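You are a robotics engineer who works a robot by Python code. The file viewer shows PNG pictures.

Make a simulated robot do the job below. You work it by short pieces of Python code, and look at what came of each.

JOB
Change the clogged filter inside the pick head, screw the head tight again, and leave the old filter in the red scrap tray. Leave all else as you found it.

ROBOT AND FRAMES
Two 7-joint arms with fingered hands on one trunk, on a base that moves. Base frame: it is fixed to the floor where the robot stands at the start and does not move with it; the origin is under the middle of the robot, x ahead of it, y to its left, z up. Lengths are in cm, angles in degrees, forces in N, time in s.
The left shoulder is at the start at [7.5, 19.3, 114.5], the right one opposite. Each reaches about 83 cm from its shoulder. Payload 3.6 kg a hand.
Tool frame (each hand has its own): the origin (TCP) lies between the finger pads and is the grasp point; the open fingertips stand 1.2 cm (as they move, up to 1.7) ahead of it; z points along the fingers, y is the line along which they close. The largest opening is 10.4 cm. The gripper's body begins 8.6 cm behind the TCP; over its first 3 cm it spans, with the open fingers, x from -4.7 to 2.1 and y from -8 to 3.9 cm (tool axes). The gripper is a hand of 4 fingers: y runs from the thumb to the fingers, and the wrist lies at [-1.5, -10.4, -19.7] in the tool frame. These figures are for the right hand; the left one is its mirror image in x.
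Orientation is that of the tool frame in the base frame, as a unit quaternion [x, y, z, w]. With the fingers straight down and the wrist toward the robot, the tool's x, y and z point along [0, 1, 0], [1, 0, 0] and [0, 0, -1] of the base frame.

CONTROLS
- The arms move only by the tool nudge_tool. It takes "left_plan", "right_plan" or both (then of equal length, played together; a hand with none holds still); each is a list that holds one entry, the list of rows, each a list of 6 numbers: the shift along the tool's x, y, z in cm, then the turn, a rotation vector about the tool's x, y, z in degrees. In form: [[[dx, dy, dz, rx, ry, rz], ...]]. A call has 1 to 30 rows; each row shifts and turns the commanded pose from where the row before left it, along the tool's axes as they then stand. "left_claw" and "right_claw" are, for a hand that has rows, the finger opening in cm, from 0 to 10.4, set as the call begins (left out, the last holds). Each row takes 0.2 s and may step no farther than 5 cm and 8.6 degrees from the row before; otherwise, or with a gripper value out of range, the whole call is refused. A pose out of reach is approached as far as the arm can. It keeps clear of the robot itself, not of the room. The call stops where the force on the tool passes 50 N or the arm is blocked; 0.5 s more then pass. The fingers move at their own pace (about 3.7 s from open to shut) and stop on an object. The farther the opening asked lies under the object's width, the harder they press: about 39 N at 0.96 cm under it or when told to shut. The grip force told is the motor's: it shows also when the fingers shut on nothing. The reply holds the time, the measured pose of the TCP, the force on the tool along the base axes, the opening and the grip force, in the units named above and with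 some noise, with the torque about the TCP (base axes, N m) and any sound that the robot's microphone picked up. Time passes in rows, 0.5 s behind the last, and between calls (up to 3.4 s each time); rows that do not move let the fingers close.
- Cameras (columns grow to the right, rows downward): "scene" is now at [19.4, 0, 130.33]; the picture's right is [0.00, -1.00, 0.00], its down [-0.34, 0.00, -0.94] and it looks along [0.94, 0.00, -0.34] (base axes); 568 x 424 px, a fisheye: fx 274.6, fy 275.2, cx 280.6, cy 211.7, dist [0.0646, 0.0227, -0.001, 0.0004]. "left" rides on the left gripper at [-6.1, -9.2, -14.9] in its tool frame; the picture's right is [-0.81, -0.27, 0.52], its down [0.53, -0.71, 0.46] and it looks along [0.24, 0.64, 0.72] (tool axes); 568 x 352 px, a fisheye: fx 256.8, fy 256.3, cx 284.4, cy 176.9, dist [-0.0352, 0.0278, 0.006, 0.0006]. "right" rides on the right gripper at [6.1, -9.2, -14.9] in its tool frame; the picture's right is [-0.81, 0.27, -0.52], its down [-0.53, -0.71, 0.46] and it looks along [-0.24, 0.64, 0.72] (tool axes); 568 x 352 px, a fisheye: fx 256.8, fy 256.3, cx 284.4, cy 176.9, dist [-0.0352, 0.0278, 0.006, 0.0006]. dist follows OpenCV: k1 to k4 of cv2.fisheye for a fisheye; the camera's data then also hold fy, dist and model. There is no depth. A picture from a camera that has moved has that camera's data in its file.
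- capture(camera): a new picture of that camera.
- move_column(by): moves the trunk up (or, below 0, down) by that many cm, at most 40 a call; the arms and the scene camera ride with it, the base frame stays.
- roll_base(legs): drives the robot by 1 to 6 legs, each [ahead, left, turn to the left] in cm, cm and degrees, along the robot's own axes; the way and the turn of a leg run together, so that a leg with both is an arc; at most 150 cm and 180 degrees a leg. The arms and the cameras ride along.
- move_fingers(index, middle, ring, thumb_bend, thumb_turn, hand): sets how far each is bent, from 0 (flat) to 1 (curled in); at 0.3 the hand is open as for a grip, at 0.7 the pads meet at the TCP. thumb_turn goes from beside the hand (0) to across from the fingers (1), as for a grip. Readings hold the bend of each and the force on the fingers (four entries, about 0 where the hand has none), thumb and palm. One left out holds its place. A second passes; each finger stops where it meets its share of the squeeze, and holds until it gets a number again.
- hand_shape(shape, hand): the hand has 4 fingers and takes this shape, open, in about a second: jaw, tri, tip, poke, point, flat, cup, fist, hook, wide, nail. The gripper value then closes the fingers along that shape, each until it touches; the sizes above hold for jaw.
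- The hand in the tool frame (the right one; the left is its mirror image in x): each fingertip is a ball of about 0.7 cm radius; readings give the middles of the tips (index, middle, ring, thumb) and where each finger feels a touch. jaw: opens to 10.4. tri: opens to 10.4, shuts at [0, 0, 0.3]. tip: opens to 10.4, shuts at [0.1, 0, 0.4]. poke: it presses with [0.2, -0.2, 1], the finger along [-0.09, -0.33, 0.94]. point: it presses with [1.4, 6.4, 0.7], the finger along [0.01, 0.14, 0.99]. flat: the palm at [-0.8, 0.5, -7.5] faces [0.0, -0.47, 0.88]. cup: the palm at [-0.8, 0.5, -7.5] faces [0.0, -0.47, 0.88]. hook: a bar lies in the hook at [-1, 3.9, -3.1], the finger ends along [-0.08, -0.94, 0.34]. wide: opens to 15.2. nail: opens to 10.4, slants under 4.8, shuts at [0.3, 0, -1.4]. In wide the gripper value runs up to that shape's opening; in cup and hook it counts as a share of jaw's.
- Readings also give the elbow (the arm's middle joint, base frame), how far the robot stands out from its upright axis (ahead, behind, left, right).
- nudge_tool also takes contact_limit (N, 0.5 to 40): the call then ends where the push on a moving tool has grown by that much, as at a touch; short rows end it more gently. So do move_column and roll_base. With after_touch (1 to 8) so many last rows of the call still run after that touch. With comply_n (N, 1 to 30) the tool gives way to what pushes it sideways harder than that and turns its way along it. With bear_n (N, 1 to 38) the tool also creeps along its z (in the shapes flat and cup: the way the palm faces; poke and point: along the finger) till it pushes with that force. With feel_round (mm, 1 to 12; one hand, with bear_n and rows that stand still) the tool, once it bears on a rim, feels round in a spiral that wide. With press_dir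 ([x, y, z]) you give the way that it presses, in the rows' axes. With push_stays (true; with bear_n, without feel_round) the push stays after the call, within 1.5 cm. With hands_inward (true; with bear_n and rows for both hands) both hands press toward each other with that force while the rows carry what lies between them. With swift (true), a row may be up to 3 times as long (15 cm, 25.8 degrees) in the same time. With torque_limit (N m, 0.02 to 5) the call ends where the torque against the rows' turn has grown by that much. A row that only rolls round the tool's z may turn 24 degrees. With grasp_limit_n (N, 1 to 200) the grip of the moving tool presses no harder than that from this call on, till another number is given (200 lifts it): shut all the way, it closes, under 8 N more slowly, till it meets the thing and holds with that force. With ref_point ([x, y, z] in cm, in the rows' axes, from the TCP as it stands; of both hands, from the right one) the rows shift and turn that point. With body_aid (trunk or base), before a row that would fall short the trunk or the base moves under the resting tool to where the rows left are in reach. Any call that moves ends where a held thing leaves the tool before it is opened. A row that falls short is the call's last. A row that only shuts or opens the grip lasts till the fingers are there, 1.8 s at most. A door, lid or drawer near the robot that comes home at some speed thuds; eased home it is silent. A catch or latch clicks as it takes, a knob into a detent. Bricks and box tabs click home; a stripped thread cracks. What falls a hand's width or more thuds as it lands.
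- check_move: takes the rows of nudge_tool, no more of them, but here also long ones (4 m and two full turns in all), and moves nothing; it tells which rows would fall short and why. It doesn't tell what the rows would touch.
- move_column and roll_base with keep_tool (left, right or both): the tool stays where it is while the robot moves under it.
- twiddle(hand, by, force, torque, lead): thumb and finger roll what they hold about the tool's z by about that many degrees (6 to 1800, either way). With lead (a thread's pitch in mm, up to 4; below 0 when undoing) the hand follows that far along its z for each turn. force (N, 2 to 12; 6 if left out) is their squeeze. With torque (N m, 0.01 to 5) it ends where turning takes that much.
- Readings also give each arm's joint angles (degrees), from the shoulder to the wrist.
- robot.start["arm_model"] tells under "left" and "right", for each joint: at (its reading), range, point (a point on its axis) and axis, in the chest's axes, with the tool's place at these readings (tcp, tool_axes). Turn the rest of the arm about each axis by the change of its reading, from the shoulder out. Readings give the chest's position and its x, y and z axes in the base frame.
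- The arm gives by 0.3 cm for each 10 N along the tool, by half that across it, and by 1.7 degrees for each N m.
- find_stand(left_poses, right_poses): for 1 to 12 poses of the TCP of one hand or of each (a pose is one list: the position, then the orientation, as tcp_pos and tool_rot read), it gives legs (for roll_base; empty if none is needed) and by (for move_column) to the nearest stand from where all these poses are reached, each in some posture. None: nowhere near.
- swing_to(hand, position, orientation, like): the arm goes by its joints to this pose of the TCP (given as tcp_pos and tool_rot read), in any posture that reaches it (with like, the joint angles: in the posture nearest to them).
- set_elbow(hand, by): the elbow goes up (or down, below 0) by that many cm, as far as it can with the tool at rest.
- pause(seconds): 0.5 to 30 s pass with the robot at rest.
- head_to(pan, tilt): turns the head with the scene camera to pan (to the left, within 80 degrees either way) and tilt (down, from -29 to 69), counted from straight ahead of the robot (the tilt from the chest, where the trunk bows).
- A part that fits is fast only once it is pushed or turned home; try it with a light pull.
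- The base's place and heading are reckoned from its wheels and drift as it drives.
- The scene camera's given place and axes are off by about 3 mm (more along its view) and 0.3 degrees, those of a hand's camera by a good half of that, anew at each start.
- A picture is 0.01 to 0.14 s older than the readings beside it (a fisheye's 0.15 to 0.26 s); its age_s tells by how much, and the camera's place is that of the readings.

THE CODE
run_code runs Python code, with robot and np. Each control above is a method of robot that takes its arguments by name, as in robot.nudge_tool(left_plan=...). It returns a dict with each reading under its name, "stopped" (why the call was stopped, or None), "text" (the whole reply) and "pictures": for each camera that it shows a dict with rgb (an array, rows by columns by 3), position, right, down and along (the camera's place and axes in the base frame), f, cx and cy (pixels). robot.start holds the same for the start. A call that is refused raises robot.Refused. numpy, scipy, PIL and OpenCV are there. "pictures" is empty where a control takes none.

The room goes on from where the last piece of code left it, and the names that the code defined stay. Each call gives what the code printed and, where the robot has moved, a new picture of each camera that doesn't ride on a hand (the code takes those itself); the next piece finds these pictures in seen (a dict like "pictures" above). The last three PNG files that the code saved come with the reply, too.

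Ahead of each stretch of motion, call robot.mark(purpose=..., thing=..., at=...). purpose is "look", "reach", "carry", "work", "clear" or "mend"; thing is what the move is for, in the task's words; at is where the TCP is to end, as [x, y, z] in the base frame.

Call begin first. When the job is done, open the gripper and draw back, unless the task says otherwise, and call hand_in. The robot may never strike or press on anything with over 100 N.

Request:
begin()

```text
The code runs in /workdir/runs/start0.
t: 0.0
left_tcp_pos: [42.01, 38.29, 117.8]
left_tool_rot: [0.707, 0.707, 0.0, 0.0]
left_wrist_force: [-0.2, 0.0, 0.0]
left_wrist_torque: [0.01, -0.01, -0.01]
left_opening: 10.37
left_grasp_force: 0.0
left_shape: jaw
left_bend: [0.3, 0.3, 0.3, 0.3, 0.97]
left_finger forces: [0.0, 0.0, 0.1, 0.0, 0.0, 0.0]
left_fingertips: [[-0.61, 5.82, 0.27], [1.06, 5.9, 0.39], [2.76, 6.05, -0.03], [0.01, -5.87, 0.27]]
left_joint angles: [98.8, 71.0, -12.8, 110.2, 81.0, -114.4, 25.7]
left_elbow: [18.25, 48.68, 113.31]
right_tcp_pos: [35.49, -0.93, 113.81]
right_tool_rot: [0.707, 0.708, 0.0, -0.001]
right_wrist_force: [-0.2, -0.5, 0.5]
right_wrist_torque: [0.0, 0.04, 0.06]
right_opening: 10.37
right_grasp_force: 0.1
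right_shape: jaw
right_bend: [0.3, 0.3, 0.3, 0.3, 0.97]
right_finger forces: [0.0, 0.0, 0.0, 0.0, 0.0, 0.0]
right_fingertips: [[0.62, 5.79, 0.31], [-1.08, 5.89, 0.36], [-2.81, 5.9, -0.04], [-0.03, -5.92, 0.19]]
right_joint angles: [139.6, 21.8, -63.7, 129.6, -90.3, 115.2, -76.0]
right_elbow: [34.93, -28.52, 125.8]
trunk travel left (down, up): [-37.8, 15.8]
robot x, y, heading: [0.01, 0.02, -0.1]
stands out: [49.7, 26.5, 55.8, 35.5]
chest position: [5.75, 0.02, 115.54]
chest axes: [[0.8672, 0.0, -0.4979], [0.0, 1.0, 0.0], [0.4979, 0.0, 0.8672]]
head pan, tilt: [0.0, 20.2]
at 0 s; pictures: scene
```

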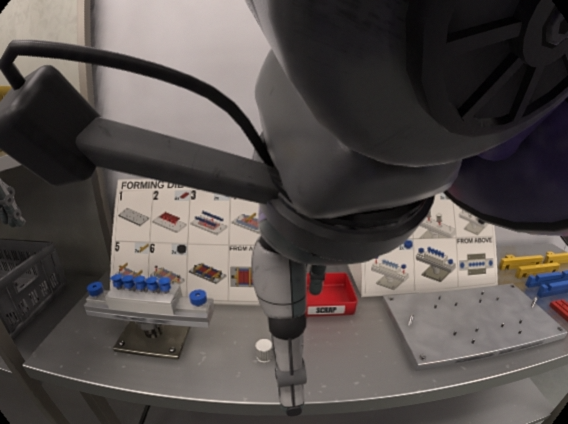

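```python
import numpy as np, cv2, json
from PIL import Image
print(robot.start.keys())
print(robot.start["arm_model"])
def save(p,name,s=2):
    im=Image.fromarray(p['rgb']); im=im.resize((im.width*s,im.height*s),Image.LANCZOS); im.save(name)
P={}
for c in ['scene','left','right']:
    r=robot.capture(camera=c)
    p=r['pictures'][c]; P[c]=p
    print({k:v for k,v in p.items() if k!='rgb'})
    save(p,c+'.png')
```

```text
dict_keys(['stopped', 'text', 't', 'left_tcp_pos', 'left_tool_rot', 'left_wrist_force', 'left_wrist_torque', 'left_opening', 'left_grasp_force', 'left_shape', 'left_bend', 'left_finger forces', 'left_fingertips', 'left_joint angles', 'left_elbow', 'right_tcp_pos', 'right_tool_rot', 'right_wrist_force', 'right_wrist_torque', 'right_opening', 'right_grasp_force', 'right_shape', 'right_bend', 'right_finger forces', 'right_fingertips', 'right_joint angles', 'right_elbow', 'trunk travel left (down, up)', 'robot x, y, heading', 'stands out', 'chest position', 'chest axes', 'head pan, tilt', 'pictures', 'arm_model'])
{'left': {'at': [98.82, 71.03, -12.81, 110.19, 81.02, -114.38, 25.67], 'range': [[-66.0, 170.0], [-23.0, 147.0], [-147.0, 147.0], [2.0, 144.0], [-164.0, 164.0], [-115.0, 115.0], [-172.0, 172.0]], 'point': [[2.0, 12.46, 0.0], [2.0, 19.26, 0.0], [5.01, 28.11, 0.47], [12.19, 48.56, 4.46], [12.6, 47.44, 14.05], [11.49, 39.73, 32.02], [16.55, 39.73, 29.86]], 'axis': [[0.0, -1.0, 0.0], [-0.1534, 0.0, 0.9882], [-0.3212, -0.9457, -0.0499], [0.9453, -0.3169, -0.0776], [0.0568, 0.394, -0.9174], [-0.1699, -0.9016, -0.3978], [-0.9195, -0.0001, 0.3931]], 'slides': [False, False, False, False, False, False, False], 'tcp': [30.37, 38.23, 20.11], 'tool_axes': [[-0.0004, 1.0, -0.0006], [0.8673, 0.0006, 0.4978], [0.4978, -0.0003, -0.8673]]}, 'right': {'at': [139.63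, 21.84, -63.69, 129.62, -90.32, 115.16, -75.98], 'range': [[-66.0, 170.0], [-23.0, 147.0], [-147.0, 147.0], [2.0, 144.0], [-164.0, 164.0], [-115.0, 115.0], [-172.0, 172.0]], 'point': [[2.0, -12.46, 0.0], [2.0, -19.26, 0.0], [7.63, -22.74, 6.62], [20.4, -28.44, 23.64], [17.13, -19.64, 25.92], [7.79, -2.44, 25.25], [12.84, -2.44, 23.09]], 'axis': [[0.0, -1.0, 0.0], [0.7618, 0.0, -0.6478], [0.6013, -0.372, 0.7072], [-0.7897, -0.4114, 0.4551], [-0.4772, 0.8782, -0.0341], [-0.3812, -0.2418, -0.8923], [0.9196, 0.0002, -0.3929]], 'slides': [False, False, False, False, False, False, False], 'tcp': [26.67, -0.93, 13.35], 'tool_axes': [[0.0, 1.0, 0.0005], [0.8672, -0.0002, 0.498], [0.498, 0.0005, -0.8672]]}}
{'position': array([ 19.4 ,   0.  , 130.33]), 'right': array([ 0., -1.,  0.]), 'down': array([-0.3449,  0.    , -0.9386]), 'along': array([ 0.9386,  0.    , -0.3449]), 'f': 274.6, 'cx': 280.6, 'cy': 211.7, 'fy': 275.2, 'dist': array([ 0.0646,  0.0227, -0.001 ,  0.0004]), 'model': 'fisheye', 'age_s': 0.205}
{'position': array([ 32.79,  32.07, 132.73]), 'right': array([-0.2735, -0.811 , -0.5172]), 'down': array([-0.7142,  0.5314, -0.4555]), 'along': array([ 0.6443,  0.2448, -0.7246]), 'f': 256.8, 'cx': 284.4, 'cy': 176.9, 'fy': 256.3, 'dist': array([-0.0352,  0.0278,  0.006 ,  0.0006]), 'model': 'fisheye', 'age_s': 0.248}
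{'position': array([ 26.3 ,   5.06, 128.6 ]), 'right': array([ 0.2755, -0.8108,  0.5164]), 'down': array([-0.7132, -0.5326, -0.4557]), 'along': array([ 0.6446, -0.2428, -0.725 ]), 'f': 256.8, 'cx': 284.4, 'cy': 176.9, 'fy': 256.3, 'dist': array([-0.0352,  0.0278,  0.006 ,  0.0006]), 'model': 'fisheye', 'age_s': 0.225}
at 0 s; pictures: scene.png, left.png, right.png
```

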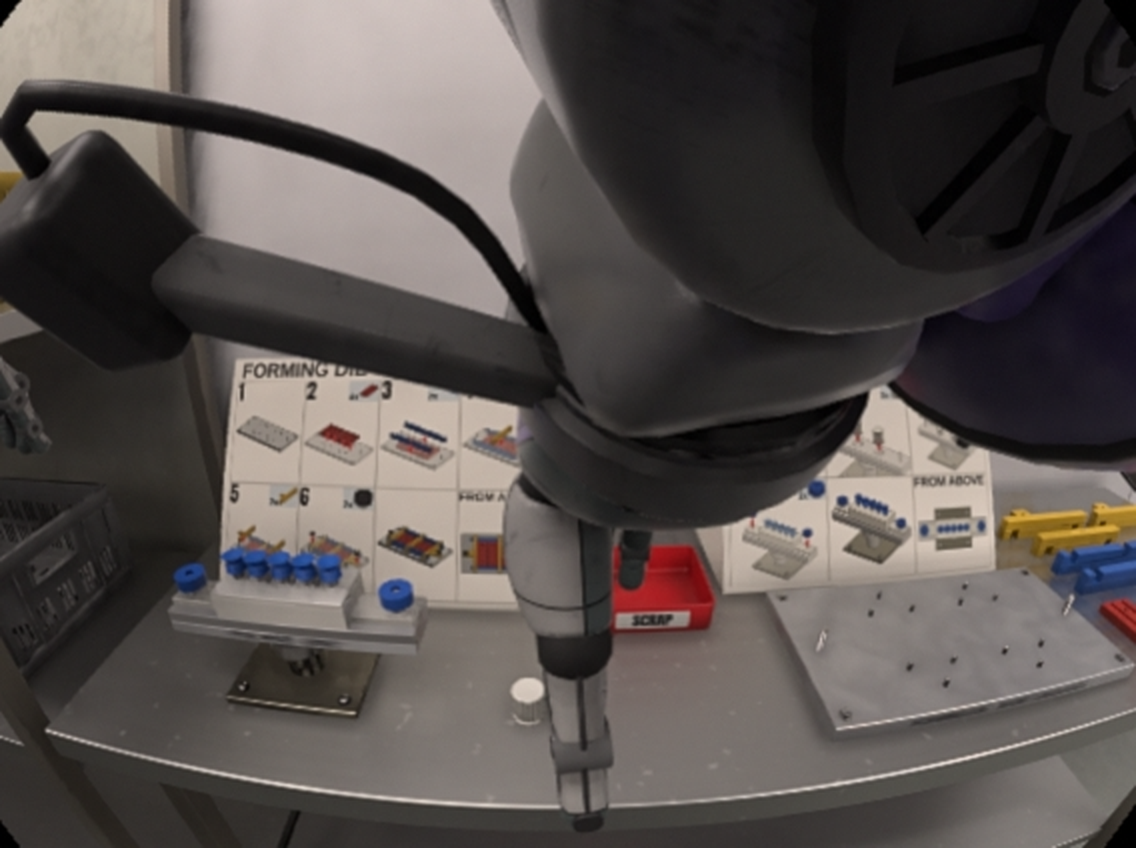

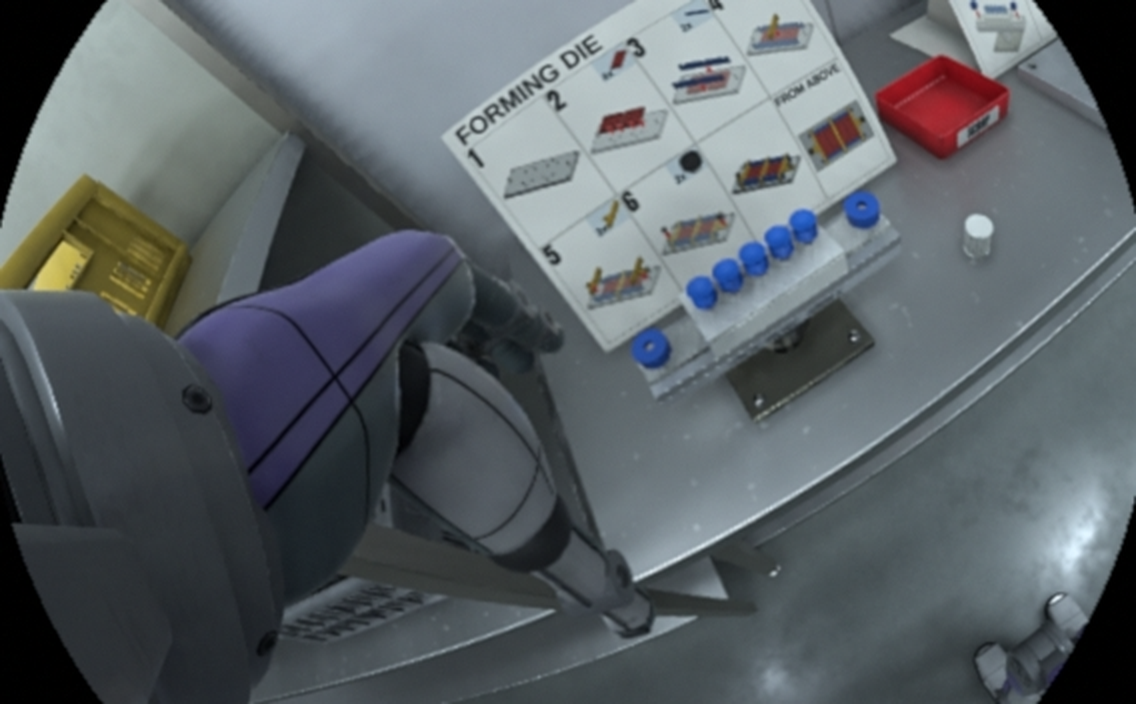

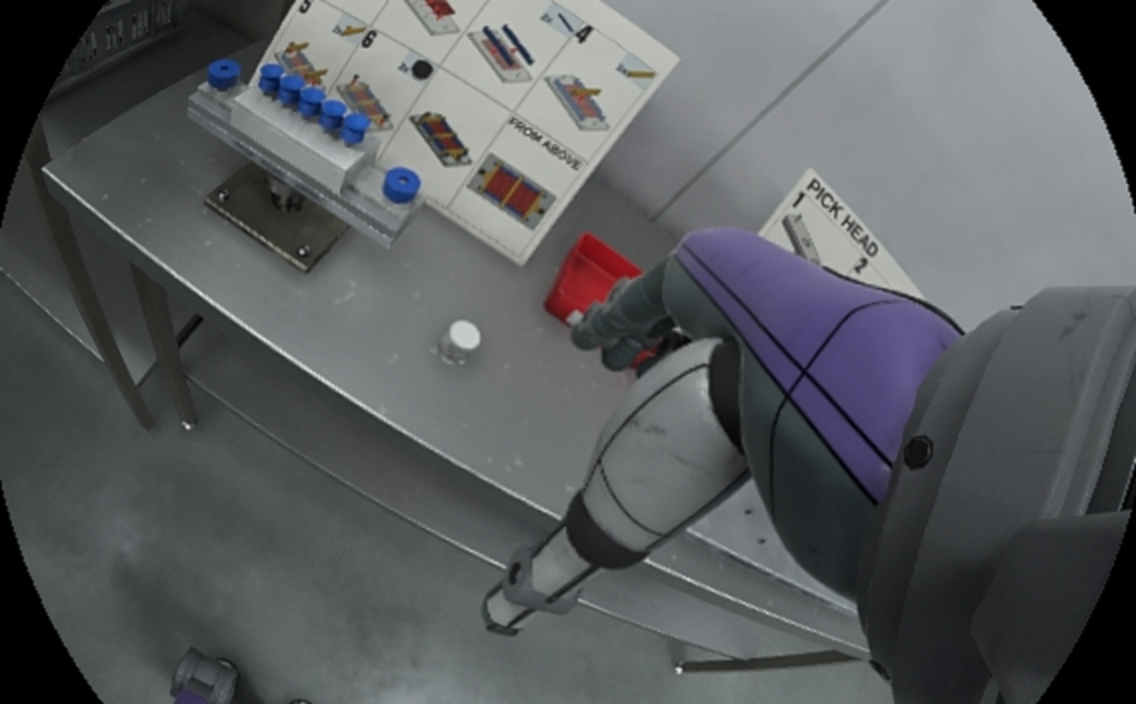

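```python
from scipy.spatial.transform import Rotation as Rot
from scipy.optimize import least_squares
def ray(p,u,v):
    K=np.array([[p['f'],0,p['cx']],[0,p['fy'],p['cy']],[0,0,1.]])
    x=(u-p['cx'])/p['f']; y=(v-p['cy'])/p['fy']; td=np.hypot(x,y); k=p['dist']; t=td
    for i in range(20):
        f=t*(1+k[0]*t**2+k[1]*t**4+k[2]*t**6+k[3]*t**8)-td
        df=1+3*k[0]*t**2+5*k[1]*t**4+7*k[2]*t**6+9*k[3]*t**8
        t-=f/df
    s=np.sin(t)/td if td>1e-9 else 1
    d=x*s*p['right']+y*s*p['down']+np.cos(t)*p['along']
    return np.array(p['position'],float),d/np.linalg.norm(d)
def proj(p,X):
    X=np.atleast_2d(X)-p['position']
    x=X@p['right'];y=X@p['down'];z=X@p['along']
    r=np.hypot(x,y);t=np.arctan2(r,z);k=p['dist']
    td=t*(1+k[0]*t**2+k[1]*t**4+k[2]*t**6+k[3]*t**8)
    return np.stack([p['cx']+p['f']*td*x/np.maximum(r,1e-9),p['cy']+p['fy']*td*y/np.maximum(r,1e-9)],1)
def tri(obs):
    A=np.zeros((3,3));b=np.zeros(3);R=[]
    for p,u,v in obs:
        o,d=ray(p,u,v);M=np.eye(3)-np.outer(d,d);A+=M;b+=M@o;R.append((o,M))
    X=np.linalg.solve(A,b)
    return X.round(2),[round(float(np.linalg.norm(M@(X-o))),2) for o,M in R]
def onz(p,u,v,z):
    o,d=ray(p,u,v);return (o+d*(z-o[2])/d[2]).round(2)
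def crop(p,box,name,s=8,grid=10,pts=None):
    x0,y0,x1,y1=box
    a=p['rgb'] if isinstance(p,dict) else p
    im=cv2.resize(np.ascontiguousarray(a[y0:y1,x0:x1]).astype(np.uint8),None,fx=s,fy=s,interpolation=cv2.INTER_CUBIC)
    if grid:
        for x in range((x0//grid+1)*grid,x1,grid):
            X=int((x-x0+.5)*s);cv2.line(im,(X,0),(X,8),(255,255,0),1);cv2.putText(im,str(x),(X-12,20),0,.4,(255,255,0),1)
        for y in range((y0//grid+1)*grid,y1,grid):
            Y=int((y-y0+.5)*s);cv2.line(im,(0,Y),(8,Y),(255,255,0),1);cv2.putText(im,str(y),(10,Y+4),0,.4,(255,255,0),1)
    if pts is not None:
        for u,v in pts: cv2.circle(im,(int((u-x0+.5)*s),int((v-y0+.5)*s)),2,(255,0,0),-1)
    Image.fromarray(im).save(name)
def avg(c,n=8):
    ps=[robot.capture(camera=c)['pictures'][c] for i in range(n)]
    p=dict(ps[-1]);p['rgb']=np.mean([q['rgb'].astype(float) for q in ps],0).round().astype(np.uint8)
    for k in ['position','right','down','along']: p[k]=np.mean([q[k] for q in ps],0)
    return p
P0={c:avg(c) for c in ['scene','left','right']}
crop(P0['scene'],(75,260,225,370),'a.png',7)
crop(P0['left'],(305,85,465,220),'b.png',7)
crop(P0['right'],(85,20,225,145),'c.png',7)
```

```text
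at 0 s; pictures: a.png, b.png, c.png
```

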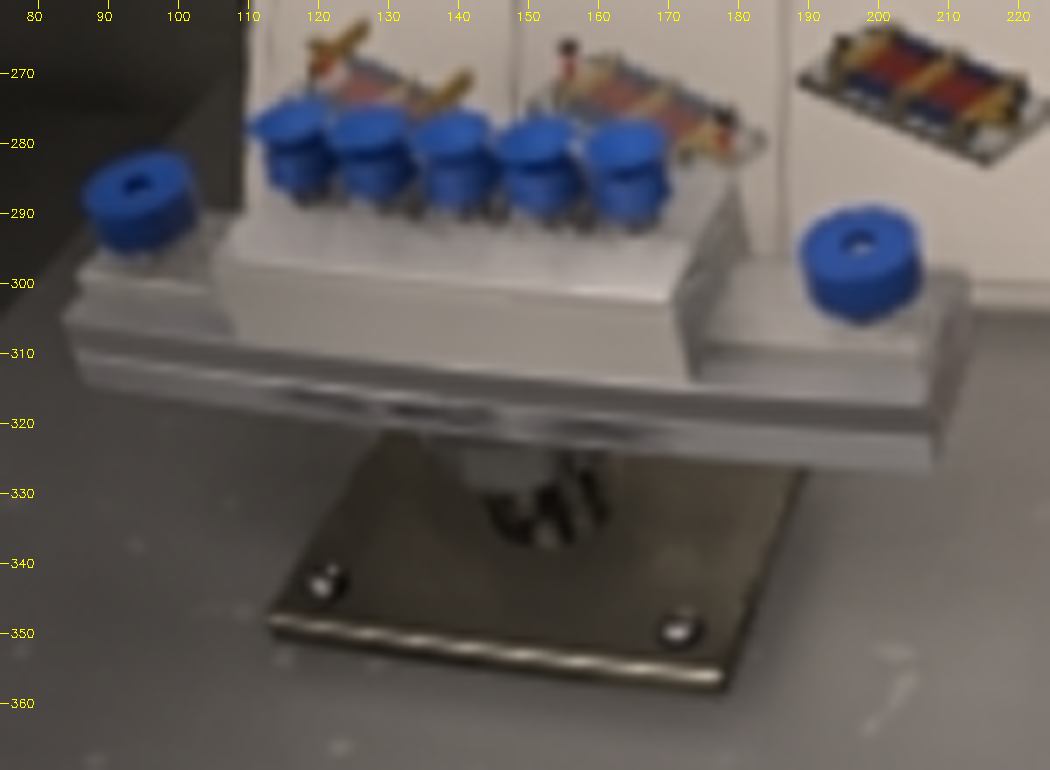

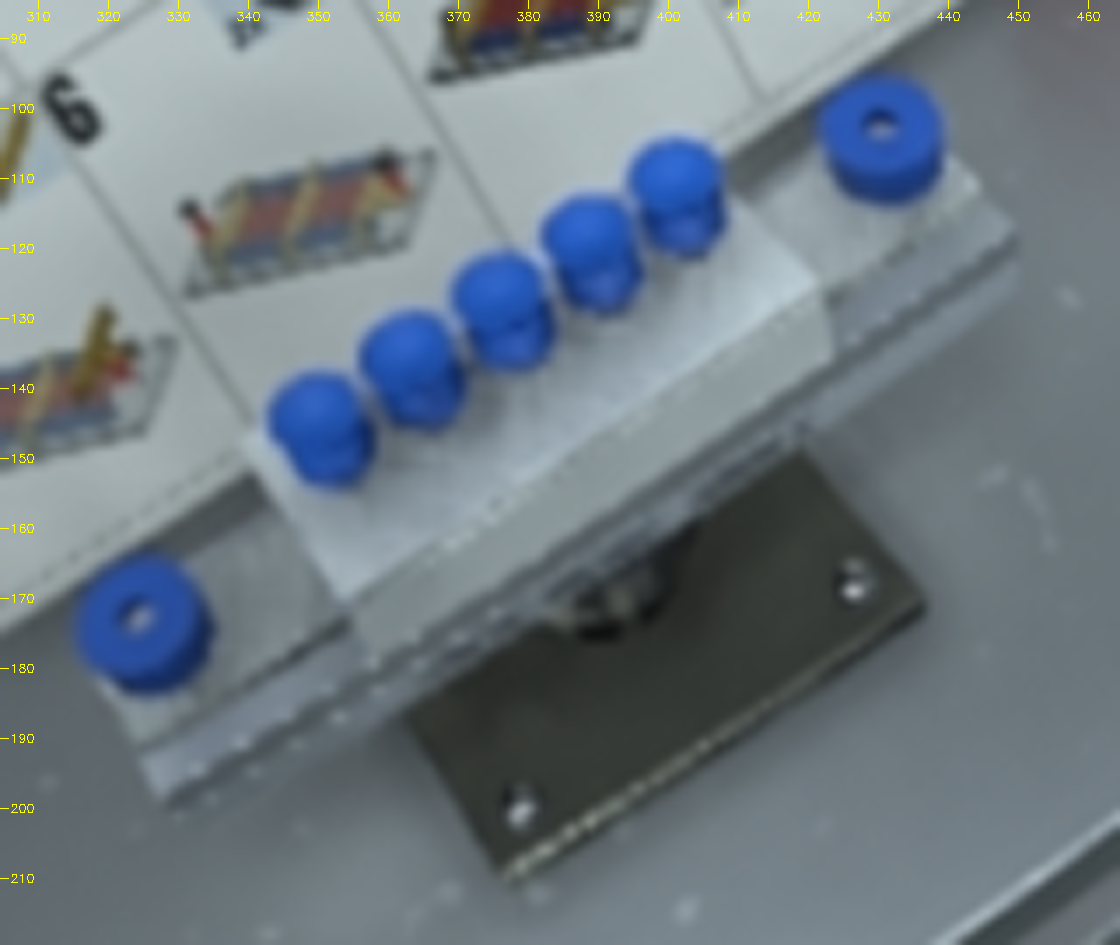

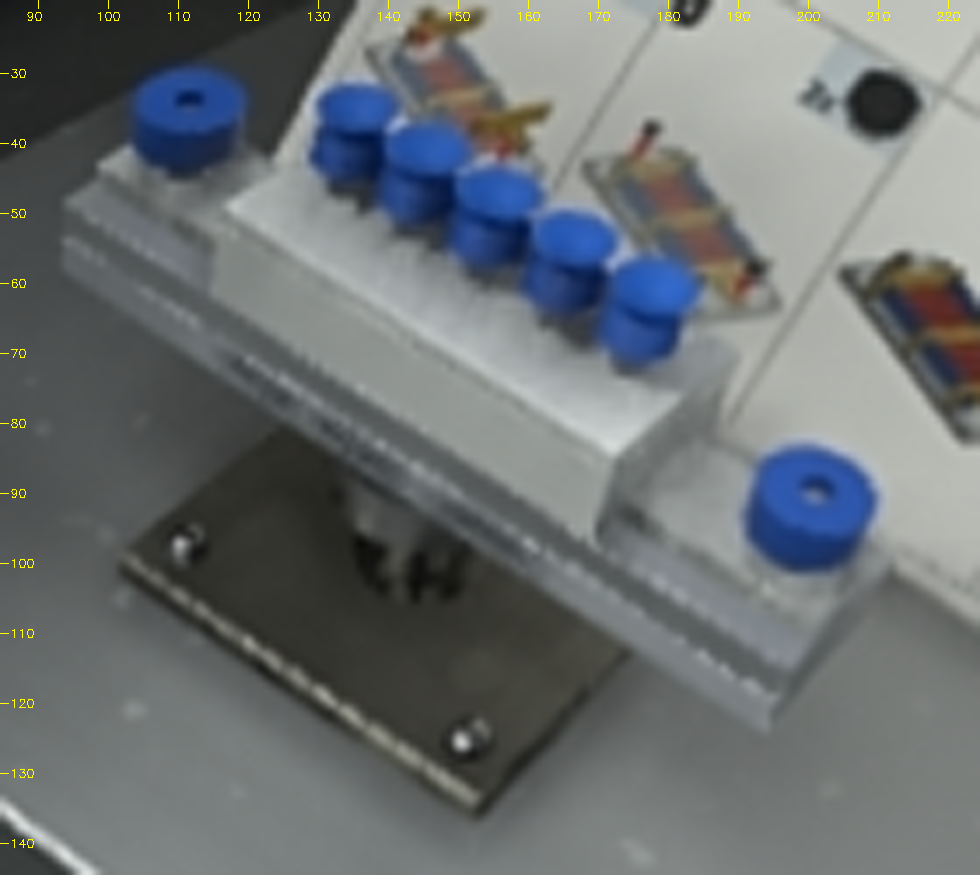

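```python
S,L,R=P0['scene'],P0['left'],P0['right']
def c2(box,s,X,Y): return (box[0]+X/s-.5,box[1]+Y/s-.5)
bs,bl,br=(75,260),(305,85),(85,20)
def T3(s,l,r):
    o=[]
    if s:o.append((S,*c2(bs,7,*s)))
    if l:o.append((L,*c2(bl,7,*l)))
    if r:o.append((R,*c2(br,7,*r)))
    return tri(o)
print('nutL',T3((138,183),(137,612),(190,98)))
print('nutR',T3((859,243),(881,123),(815,487)))
print('cup1',T3((293,120),(316,410),(357,106)))
print('cup3',T3((452,130),(498,288),(500,190)))
print('cup5',T3((627,143),(675,173),(655,283)))
print('block top front L',T3((215,252),(345,598),(227,207)))
print('block top front R',T3((670,298),(818,285),(613,451)))
print('block bot front R',T3((692,381),(833,357),(597,541)))
print('plate front L',T3((270,620),(503,878),(120,562)))
print('plate front R',T3((727,678),(926,599),(480,806)))
print('bolt L',T3((324,582),(520,806),(187,543)))
print('bolt R',T3((680,628),(853,583),(468,738)))
print('beam top front R',T3((940,437),(1017,238),(778,698)))
print('filter top',tri([(S,263.5,344.5),(L,489,112.5),(R,232,167)]))
print('table corner',tri([(S,23.5,365.5),(R,21.5,84)]))
crop(S,(350,185,510,305),'a.png',7)
crop(L,(420,0,560,140),'b.png',7)
crop(R,(200,70,480,200),'c.png',4)
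```

```text
nutL (array([ 57.87,  36.4 , 100.36]), [0.43, 0.08, 0.44])
nutR (array([ 58.12,  14.78, 100.05]), [0.35, 0.1, 0.34])
cup1 (array([ 57.98,  30.49, 102.85]), [0.42, 0.12, 0.4])
cup3 (array([ 58.05,  25.6 , 102.84]), [0.44, 0.12, 0.42])
cup5 (array([ 58.13,  20.65, 102.76]), [0.4, 0.14, 0.36])
block top front L (array([ 55.27,  32.15, 100.25]), [0.48, 0.16, 0.47])
block top front R (array([ 55.42,  19.04, 100.05]), [0.37, 0.16, 0.32])
block bot front R (array([55.44, 18.91, 97.23]), [0.48, 0.2, 0.47])
plate front L (array([52.26, 32.45, 89.58]), [0.44, 0.08, 0.5])
plate front R (array([52.4 , 18.73, 89.48]), [0.36, 0.14, 0.34])
bolt L (array([53.58, 31.1 , 90.1 ]), [0.42, 0.09, 0.47])
bolt R (array([53.67, 20.26, 89.95]), [0.36, 0.07, 0.4])
beam top front R (array([55.57, 12.65, 96.06]), [0.19, 0.18, 0.34])
filter top (array([54.28,  2.89, 91.99]), [0.31, 0.09, 0.35])
table corner (array([42.95, 47.35, 91.29]), [0.33, 0.33])
at 0 s; pictures: a.png, b.png, c.png
```

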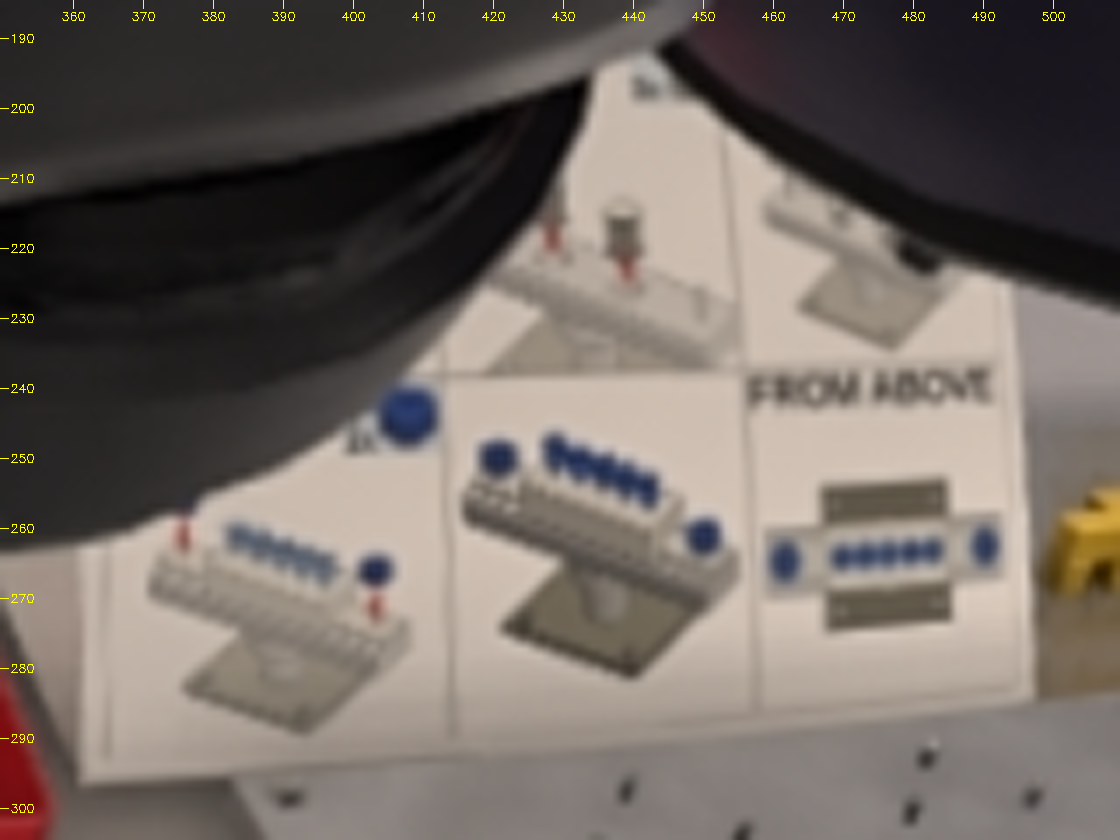

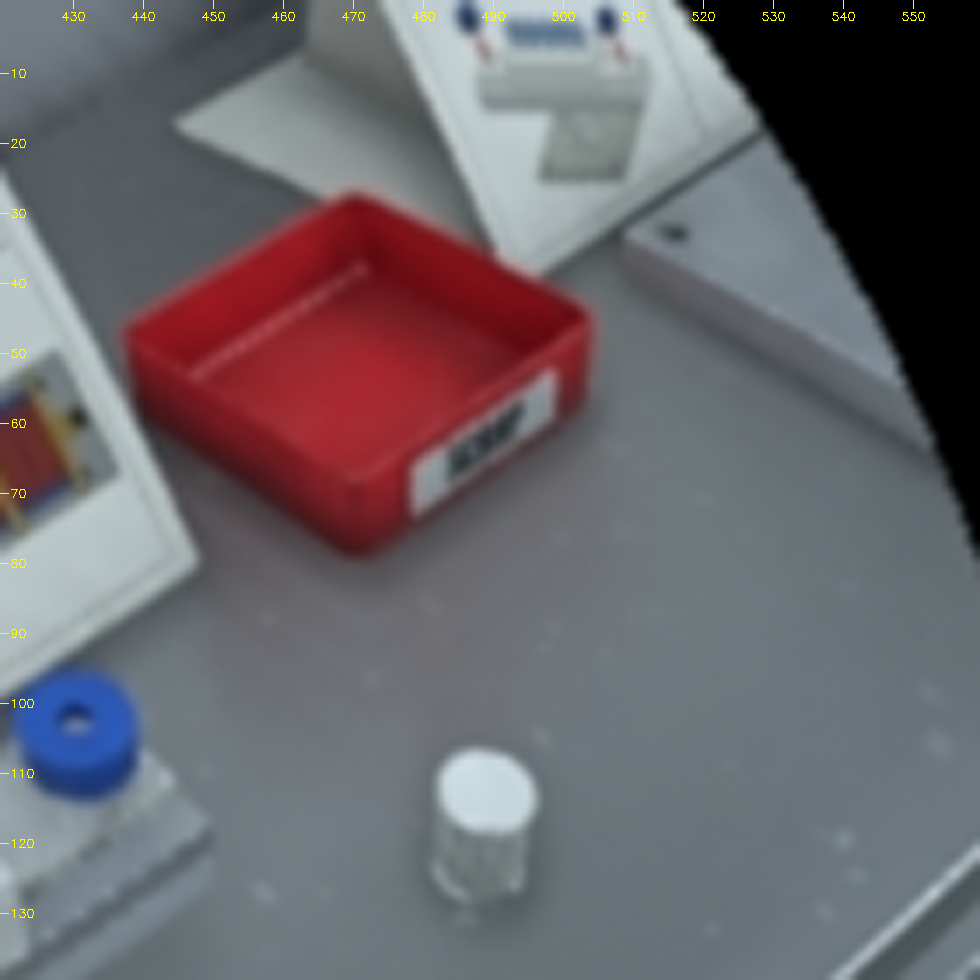

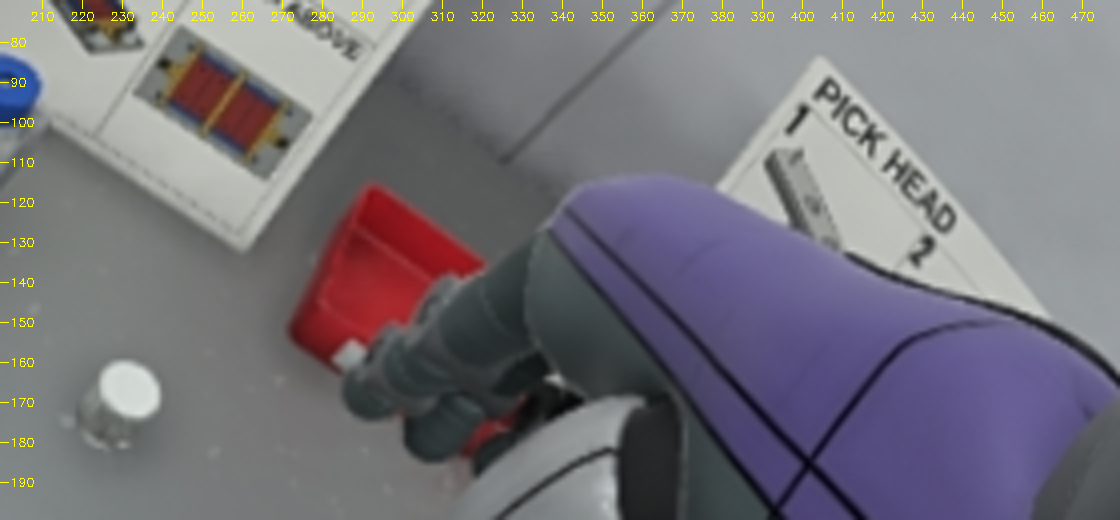

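```python
print('poster BR',tri([(L,448,80),(R,261,132)]))
print('poster TL',tri([(L,222,67),(S,118,180)]))
print('poster BL',onz(L,303,176,89))
print('tray rim FL',tri([(L,420+352/7,480/7),(R,200+290/4,70+330/4)]))
print('tray rim BL',tri([(L,420+125/7,333/7),(R,200+370/4,70+184/4)]))
print('tray rim FR',tri([(L,420+594/7,317/7),(S,356.5,301)]))
print('tray rim BR',tri([(L,420+355/7,192/7),(S,346.5,273)]))
print('filter bottom',onz(L,420+478/7,868/7,89),onz(R,200+108/4,70+420/4,89))
for u,v in [(150,393),(250,402),(350,402),(450,391)]: print('edge S',onz(S,u,v,89))
for u,v in [(330,284),(400,247),(500,184)]: print('edge L',onz(L,u,v,89))
for u,v in [(21.5,84),(100,147),(200,214)]: print('edge R',onz(R,u,v,89))
print('left edge',onz(L,300,270,89),onz(L,272,185,89), onz(S,23.5,365.5,89), onz(S,80,300,89))
def Rdown(yaw=0):
    return Rot.from_euler('z',yaw,degrees=True)*Rot.from_quat([0.70710678,0.70710678,0,0])
def pose(p,yaw=0): return list(map(float,p))+list(map(float,Rdown(yaw).as_quat()))
r=robot.find_stand(left_poses=[pose([58,36.4,99.5]),pose([58,36.4,106]),pose([58,25.6,99]),pose([58,25.6,110]),pose([50,40,90])],
  right_poses=[pose([58,14.8,99.5]),pose([58,14.8,106]),pose([58,29,98]),pose([58,29,106]),pose([54.3,2.9,91]),pose([70,-8,92]),pose([70,-8,100])])
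print(r)
print(robot.start['text'])
```

```text
poster BR (array([69.26,  0.85, 88.75]), [0.0, 0.0])
poster TL (array([ 81.89,  41.81, 115.71]), [0.3, 0.3])
poster BL [68.84 42.65 89.  ]
tray rim FL (array([65.19, -3.55, 90.96]), [1.11, 1.11])
tray rim BL (array([76.75, -3.47, 92.19]), [0.06, 0.06])
tray rim FR (array([ 65.25, -16.19,  92.9 ]), [0.24, 0.24])
tray rim BR (array([ 76.68, -16.43,  92.71]), [0.25, 0.25])
filter bottom [53.87  3.22 89.  ] [54.01  2.51 89.  ]
edge S [44.54 21.75 89.  ]
edge S [44.61  4.85 89.  ]
edge S [ 44.19 -11.05  89.  ]
edge S [ 43.6  -28.83  89.  ]
edge L [44.2  46.05 89.  ]
edge L [44.06 32.07 89.  ]
edge L [42.95 10.55 89.  ]
edge R [44.04 49.48 89.  ]
edge R [44.07 24.78 89.  ]
edge R [44.26  3.27 89.  ]
left edge [49.39 50.66 89.  ] [71.68 50.49 89.  ] [44.28 50.61 89.  ] [66.57 51.28 89.  ]
{'stopped': None, 'text': 'legs: [[7.5, 15.0, 0.0]]\nby: 0.0', 'legs': [[7.5, 15.0, 0.0]], 'by': 0.0, 'pictures': {}}
t: 0.0
left_tcp_pos: [42.01, 38.29, 117.8]
left_tool_rot: [0.707, 0.707, 0.0, 0.0]
left_wrist_force: [-0.2, 0.0, 0.0]
left_wrist_torque: [0.01, -0.01, -0.01]
left_opening: 10.37
left_grasp_force: 0.0
left_shape: jaw
left_bend: [0.3, 0.3, 0.3, 0.3, 0.97]
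left_finger forces: [0.0, 0.0, 0.1, 0.0, 0.0, 0.0]
left_fingertips: [[-0.61, 5.82, 0.27], [1.06, 5.9, 0.39], [2.76, 6.05, -0.03], [0.01, -5.87, 0.27]]
left_joint angles: [98.8, 71.0, -12.8, 110.2, 81.0, -114.4, 25.7]
left_elbow: [18.25, 48.68, 113.31]
right_tcp_pos: [35.49, -0.93, 113.81]
right_tool_rot: [0.707, 0.708, 0.0, -0.001]
right_wrist_force: [-0.2, -0.5, 0.5]
right_wrist_torque: [0.0, 0.04, 0.06]
right_opening: 10.37
right_grasp_force: 0.1
right_shape: jaw
right_bend: [0.3, 0.3, 0.3, 0.3, 0.97]
right_finger forces: [0.0, 0.0, 0.0, 0.0, 0.0, 0.0]
right_fingertips: [[0.62, 5.79, 0.31], [-1.08, 5.89, 0.36], [-2.81, 5.9, -0.04], [-0.03, -5.92, 0.19]]
right_joint angles: [139.6, 21.8, -63.7, 129.6, -90.3, 115.2, -76.0]
right_elbow: [34.93, -28.52, 125.8]
trunk travel left (down, up): [-37.8, 15.8]
robot x, y, heading: [0.01, 0.02, -0.1]
stands out: [49.7, 26.5, 55.8, 35.5]
chest position: [5.75, 0.02, 115.54]
chest axes: [[0.8672, 0.0, -0.4979], [0.0, 1.0, 0.0], [0.4979, 0.0, 0.8672]]
head pan, tilt: [0.0, 20.2]
at 0 s; pictures: scene
```

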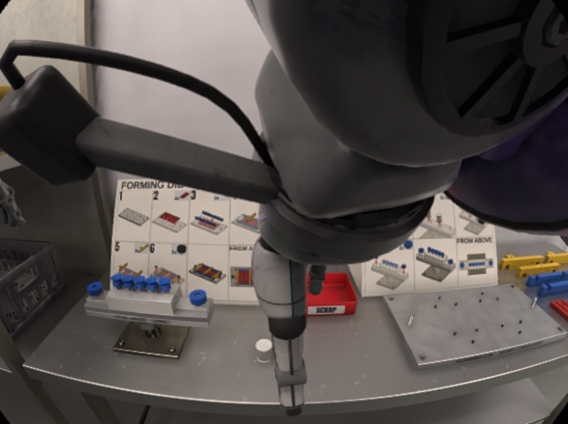

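```python
AM=robot.start['arm_model']
def fk(h,q):
    m=AM[h];Rm=np.eye(3);t=np.zeros(3);pts=[]
    for i in range(7):
        a=np.array(m['axis'][i]);p=np.array(m['point'][i])
        pts.append(Rm@p+t)
        Ri=Rot.from_rotvec(a*np.radians(q[i]-m['at'][i])).as_matrix()
        t=Rm@(p-Ri@p)+t;Rm=Rm@Ri
    return Rm@np.array(m['tcp'])+t,Rm@np.array(m['tool_axes']).T,np.array(pts)
C0=np.array(robot.start['chest position']);CA=np.array(robot.start['chest axes']).T
def ik(h,p,Rw,C=C0,A=CA,q0=None):
    m=AM[h];lo,hi=np.array(m['range']).T
    q0=np.clip(np.array(m['at'] if q0 is None else q0,float),lo+.01,hi-.01)
    pc=A.T@(np.array(p)-C);Rc=A.T@Rw.as_matrix()
    def f(q):
        a,b,_=fk(h,q)
        return np.r_[a-pc,Rot.from_matrix(b@Rc.T).as_rotvec()*30,(q-q0)*0.002]
    s=least_squares(f,q0,bounds=(lo,hi))
    return s.x.round(0),round(float(np.linalg.norm(s.fun[:6])),2),(A@fk(h,s.x)[2][3]+C).round(0)
print('wheels',onz(L,530,297,5),onz(L,490,322,5),onz(R,95,325,5),onz(R,118,330,5))
for sh in [(7.5,15,0),(10,18,0),(12,18,0)]:
    print(sh)
    C=C0+np.array(sh)
    for h,p,y in [('left',[58,36.4,99.5],0),('left',[58,25.6,99],0),('left',[58,40,108],0),('left',[52,42,90],0),('right',[58,14.8,99.5],0),('right',[58,29,98],0),('right',[58,29,98],30),('right',[54.3,2.9,91],0),('right',[70,-9,92],0),('right',[70,-9,92],-20)]:
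        print(h,p,y,*ik(h,p,Rdown(y),C))
```

```text
wheels [  9.11 -10.52   5.  ] [10.27 11.07  5.  ] [ 7.24 18.58  5.  ] [10.69  8.69  5.  ]
(7.5, 15, 0)
left [58, 36.4, 99.5] 0 [  82.   50.  -32.  125.   51. -101.   47.] 0.0 [ 33.  57. 103.]
left [58, 25.6, 99] 0 [  89.   33.  -45.  123.   42. -111.   58.] 0.0 [ 39.  50. 102.]
left [58, 40, 108] 0 [  94.   52.  -28.  118.   62. -108.   42.] 0.0 [ 34.  58. 108.]
left [52, 42, 90] 0 [ 50.  72. -24. 135.  48. -76.  51.] 0.0 [ 21.  64. 105.]
right [58, 14.8, 99.5] 0 [ 124.   26.  -85.  115. -121.   93.  -93.] 0.0 [ 44. -15. 117.]
right [58, 29, 98] 0 [ 126.    0.  -90.   93. -121.   91.  -87.] 0.0 [ 46.  -1. 118.]
right [58, 29, 98] 30 [ 122.    9.  -87.   98. -120.   75. -118.] 0.0 [ 46.  -6. 116.]
right [54.3, 2.9, 91] 0 [ 113.   51.  -90.  132. -134.   84.  -96.] 0.0 [ 37. -27. 112.]
right [70, -9, 92] 0 [ 112.   53.  -85.   94. -121.   63. -132.] 0.0 [ 36. -27. 112.]
right [70, -9, 92] -20 [ 115.   49.  -88.   95. -128.   75. -108.] 0.0 [ 38. -26. 113.]
(10, 18, 0)
left [58, 36.4, 99.5] 0 [  82.   48.  -35.  131.   50. -107.   54.] 0.0 [ 37.  59. 103.]
left [58, 25.6, 99] 0 [  91.   30.  -49.  127.   42. -115.   65.] 0.0 [ 43.  51. 103.]
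left [58, 40, 108] 0 [  95.   50.  -29.  125.   63. -113.   49.] 0.0 [ 38.  60. 108.]
left [52, 42, 90] 0 [ 50.  69. -24. 142.  44. -83.  56.] 0.0 [ 24.  66. 104.]
right [58, 14.8, 99.5] 0 [ 123.   32.  -84.  123. -121.   95.  -92.] 0.0 [ 45. -15. 116.]
right [58, 29, 98] 0 [ 125.    6.  -90.  104. -121.   95.  -83.] 0.0 [ 49.  -1. 118.]
right [58, 29, 98] 30 [ 121.   15.  -86.  108. -121.   77. -114.] 0.0 [ 48.  -6. 116.]
right [54.3, 2.9, 91] 0 [ 111.   59.  -90.  139. -135.   83.  -97.] 0.0 [ 36. -26. 112.]
right [70, -9, 92] 0 [ 112.   60.  -84.  100. -120.   62. -133.] 0.0 [ 36. -27. 112.]
right [70, -9, 92] -20 [ 114.   56.  -87.  101. -128.   74. -109.] 0.0 [ 37. -25. 113.]
(12, 18, 0)
left [58, 36.4, 99.5] 0 [  81.   49.  -33.  135.   52. -108.   56.] 0.0 [ 38.  60. 103.]
left [58, 25.6, 99] 0 [  94.   32.  -53.  131.   46. -115.   71.] 0.0 [ 45.  52. 104.]
left [58, 40, 108] 0 [  94.   52.  -28.  129.   65. -114.   52.] 0.0 [ 39.  61. 108.]
left [52, 42, 90] 0 [ 39.  62. -11. 144.  43. -89.  50.] 0.66 [ 25.  65. 100.]
right [58, 14.8, 99.5] 0 [ 123.   32.  -83.  127. -120.   97.  -89.] 0.0 [ 47. -16. 116.]
right [58, 29, 98] 0 [ 126.    5.  -89.  107. -121.   97.  -80.] 0.0 [ 51.  -1. 118.]
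right [58, 29, 98] 30 [ 122.   15.  -86.  112. -121.   79. -111.] 0.0 [ 50.  -6. 116.]
right [54.3, 2.9, 91] 0 [ 111.   60.  -90.  143. -136.   85.  -95.] 0.0 [ 37. -27. 112.]
right [70, -9, 92] 0 [ 112.   63.  -84.  105. -121.   63. -131.] 0.0 [ 36. -28. 112.]
right [70, -9, 92] -20 [ 114.   58.  -87.  106. -129.   76. -107.] 0.0 [ 38. -26. 113.]
at 0 s; pictures: none, as the robot has not moved
```

```python
def bright(p,g=0.6):
    q=dict(p);q['rgb']=(255*(p['rgb']/255.)**g).astype(np.uint8);return q
crop(bright(S,.5),(0,120,140,424),'a.png',4,20)
crop(bright(L,.7),(0,40,420,352),'b.png',3,20)
crop(bright(R,.6),(0,0,160,240),'c.png',4,20)
print('rack foot',onz(L,377,304,0),onz(R,72,214,0),'table foot',onz(L,387,285,0),onz(R,95,213,0))
```

```text
rack foot [45.86 55.37  0.  ] [44.67 56.6   0.  ] table foot [52.51 46.77  0.  ] [52.44 46.74  0.  ]
at 0 s; pictures: a.png, b.png, c.png
```

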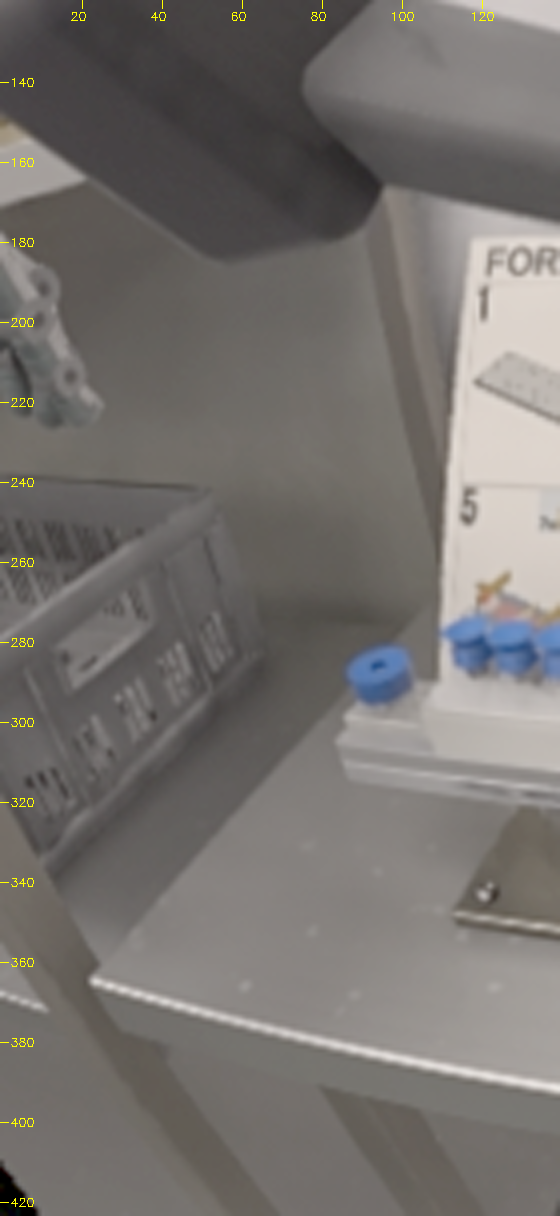

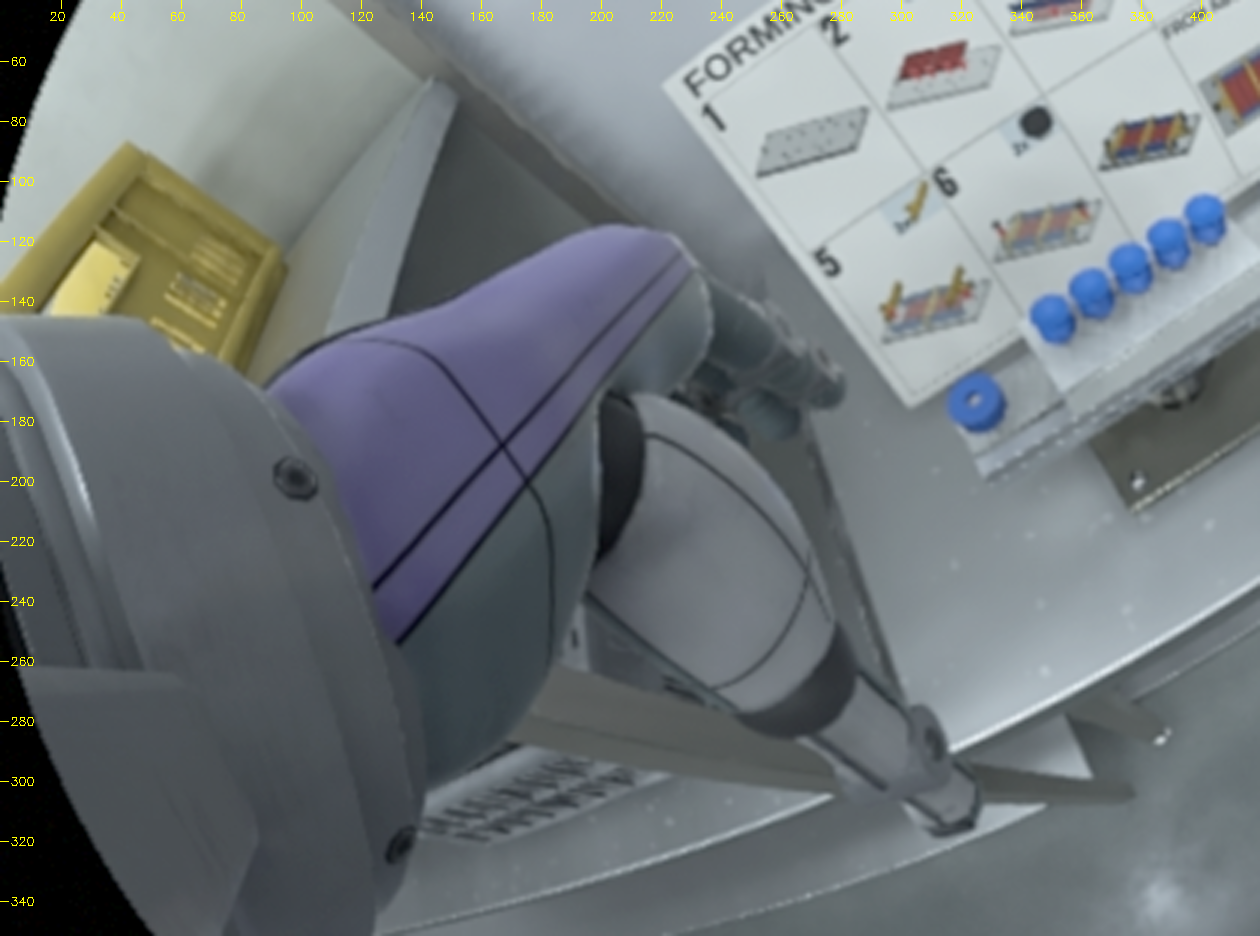

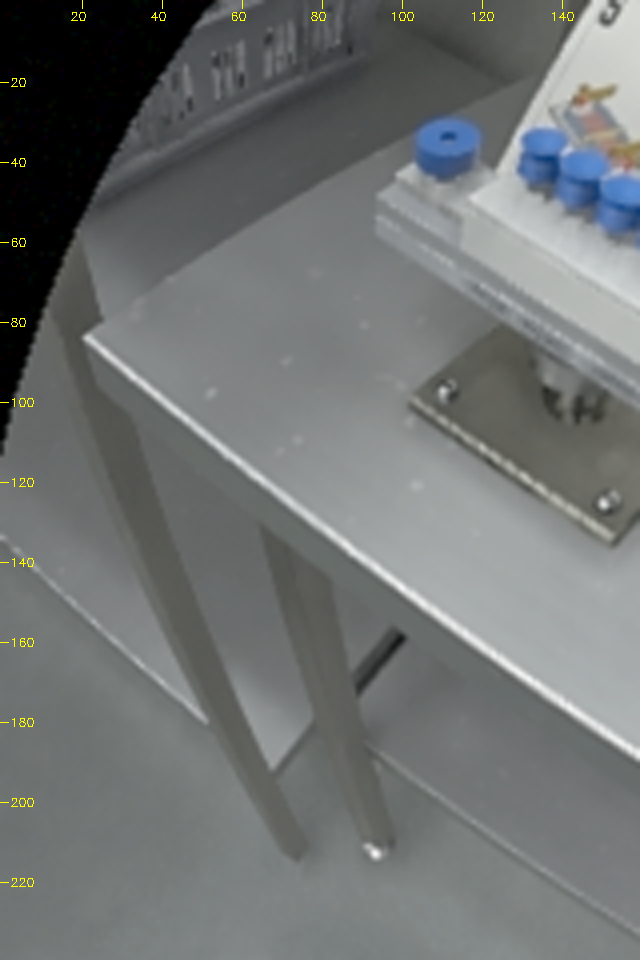

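```python
from scipy.spatial.transform import Slerp
ST={'r':robot.start}
def now():
    r=robot.capture(camera='scene');return r
r=now();print(r.keys())
def cur(h):
    r=ST['r'];return np.array(r[h+'_tcp_pos'],float),Rot.from_quat(r[h+'_tool_rot'])
def rows_from(p0,R0,poses):
    rows=[]
    for p,Rw in poses:
        rows.append(list(map(float,np.r_[R0.inv().apply(np.array(p)-p0),(R0.inv()*Rw).as_rotvec(degrees=True)])))
        p0,R0=np.array(p,float),Rw
    return rows
def chk(h,wps):
    p0,R0=cur(h)
    r=robot.check_move(**{h+'_plan':[rows_from(p0,R0,wps)]});print(r['text']);return r
r=chk('right',[([58.1,14.8,106],Rdown(25)),([58.1,14.8,99.6],Rdown(25)),([58.1,14.8,104],Rdown(25)),([51,9,90],Rdown(25)),([58,22,104],Rdown(30)),([58,22,98],Rdown(30)),([58,26,98],Rdown(30)),([58,29,98],Rdown(35)),([70,-9,100],Rdown(10)),([70,-9,91],Rdown(10)),([54,3,91],Rdown(25))])
print(r)
r=chk('left',[([58,36.4,106],Rdown(15)),([58,36.4,99.6],Rdown(15)),([50,38,90],Rdown(15)),([58,25.6,106],Rdown(0)),([58,25.6,98.6],Rdown(0)),([46,37,104],Rdown(0))])
for h,p,y in [('left',[58,36.4,99.5],15),('left',[58,25.6,99],0),('left',[50,39,90],15),('right',[58,14.8,99.5],25),('right',[58,22,98],30),('right',[58,29,98],35),('right',[54.3,2.9,91],25),('right',[70,-9,92],10)]:
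    print(h,p,y,*ik(h,p,Rdown(y)))
```

```text
dict_keys(['stopped', 'text', 'taken', 'pictures'])
right hand would fall short: row 8 (row 8: joint 2 at its end (1 is at the shoulder); short by 2.1 cm and 3.0 degrees; another posture of the arm reaches the last pose; with body_aid the robot looks for a place from which the rows are in reach)
right fingertips at the last pose, as now bent (base frame): [[59.1, 5.9, 90.7], [59.9, 4.4, 90.6], [60.6, 2.9, 91.0], [48.7, 0.5, 90.8]]
{'stopped': None, 'text': 'right hand would fall short: row 8 (row 8: joint 2 at its end (1 is at the shoulder); short by 2.1 cm and 3.0 degrees; another posture of the arm reaches the last pose; with body_aid the robot looks for a place from which the rows are in reach)\nright fingertips at the last pose, as now bent (base frame): [[59.1, 5.9, 90.7], [59.9, 4.4, 90.6], [60.6, 2.9, 91.0], [48.7, 0.5, 90.8]]', 'right hand would fall short': 'row 8 (row 8: joint 2 at its end (1 is at the shoulder); short by 2.1 cm and 3.0 degrees; another posture of the arm reaches the last pose; with body_aid the robot looks for a place from which the rows are in reach)', 'right fingertips at the last pose, as now bent (base frame)': [[59.1, 5.9, 90.7], [59.9, 4.4, 90.6], [60.6, 2.9, 91.0], [48.7, 0.5, 90.8]], 'pictures': {}}
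every row is in reach
left fingertips at the last pose, as now bent (base frame): [[51.9, 36.3, 103.7], [52.0, 38.0, 103.6], [52.1, 39.7, 104.0], [40.2, 36.9, 103.8]]
left [58, 36.4, 99.5] 15 [ 83.  56. -29.  99.  49. -91.  36.] 0.0 [ 24.  44. 106.]
left [58, 25.6, 99] 0 [ 85.  48. -34. 105.  50. -93.  34.] 0.0 [ 27.  41. 104.]
left [50, 39, 90] 15 [ 56.  79. -28. 115.  52. -67.  50.] 0.0 [ 13.  50. 109.]
right [58, 14.8, 99.5] 25 [ 123.    3.  -86.   77. -117.   71. -127.] 0.0 [ 39. -18. 117.]
right [58, 22, 98] 30 [ 122.  -10.  -87.   61. -115.   66. -134.] 0.0 [ 38. -11. 116.]
right [58, 29, 98] 35 [ 124.  -23.  -90.   42. -107.   59. -144.] 1.14 [ 35.  -4. 116.]
right [54.3, 2.9, 91] 25 [ 114.   26.  -90.  104. -127.   67. -120.] 0.0 [ 37. -30. 112.]
right [70, -9, 92] 10 [ 115.   25.  -86.   68. -117.   60. -141.] 0.0 [ 37. -30. 112.]
at 0 s; pictures: scene
```

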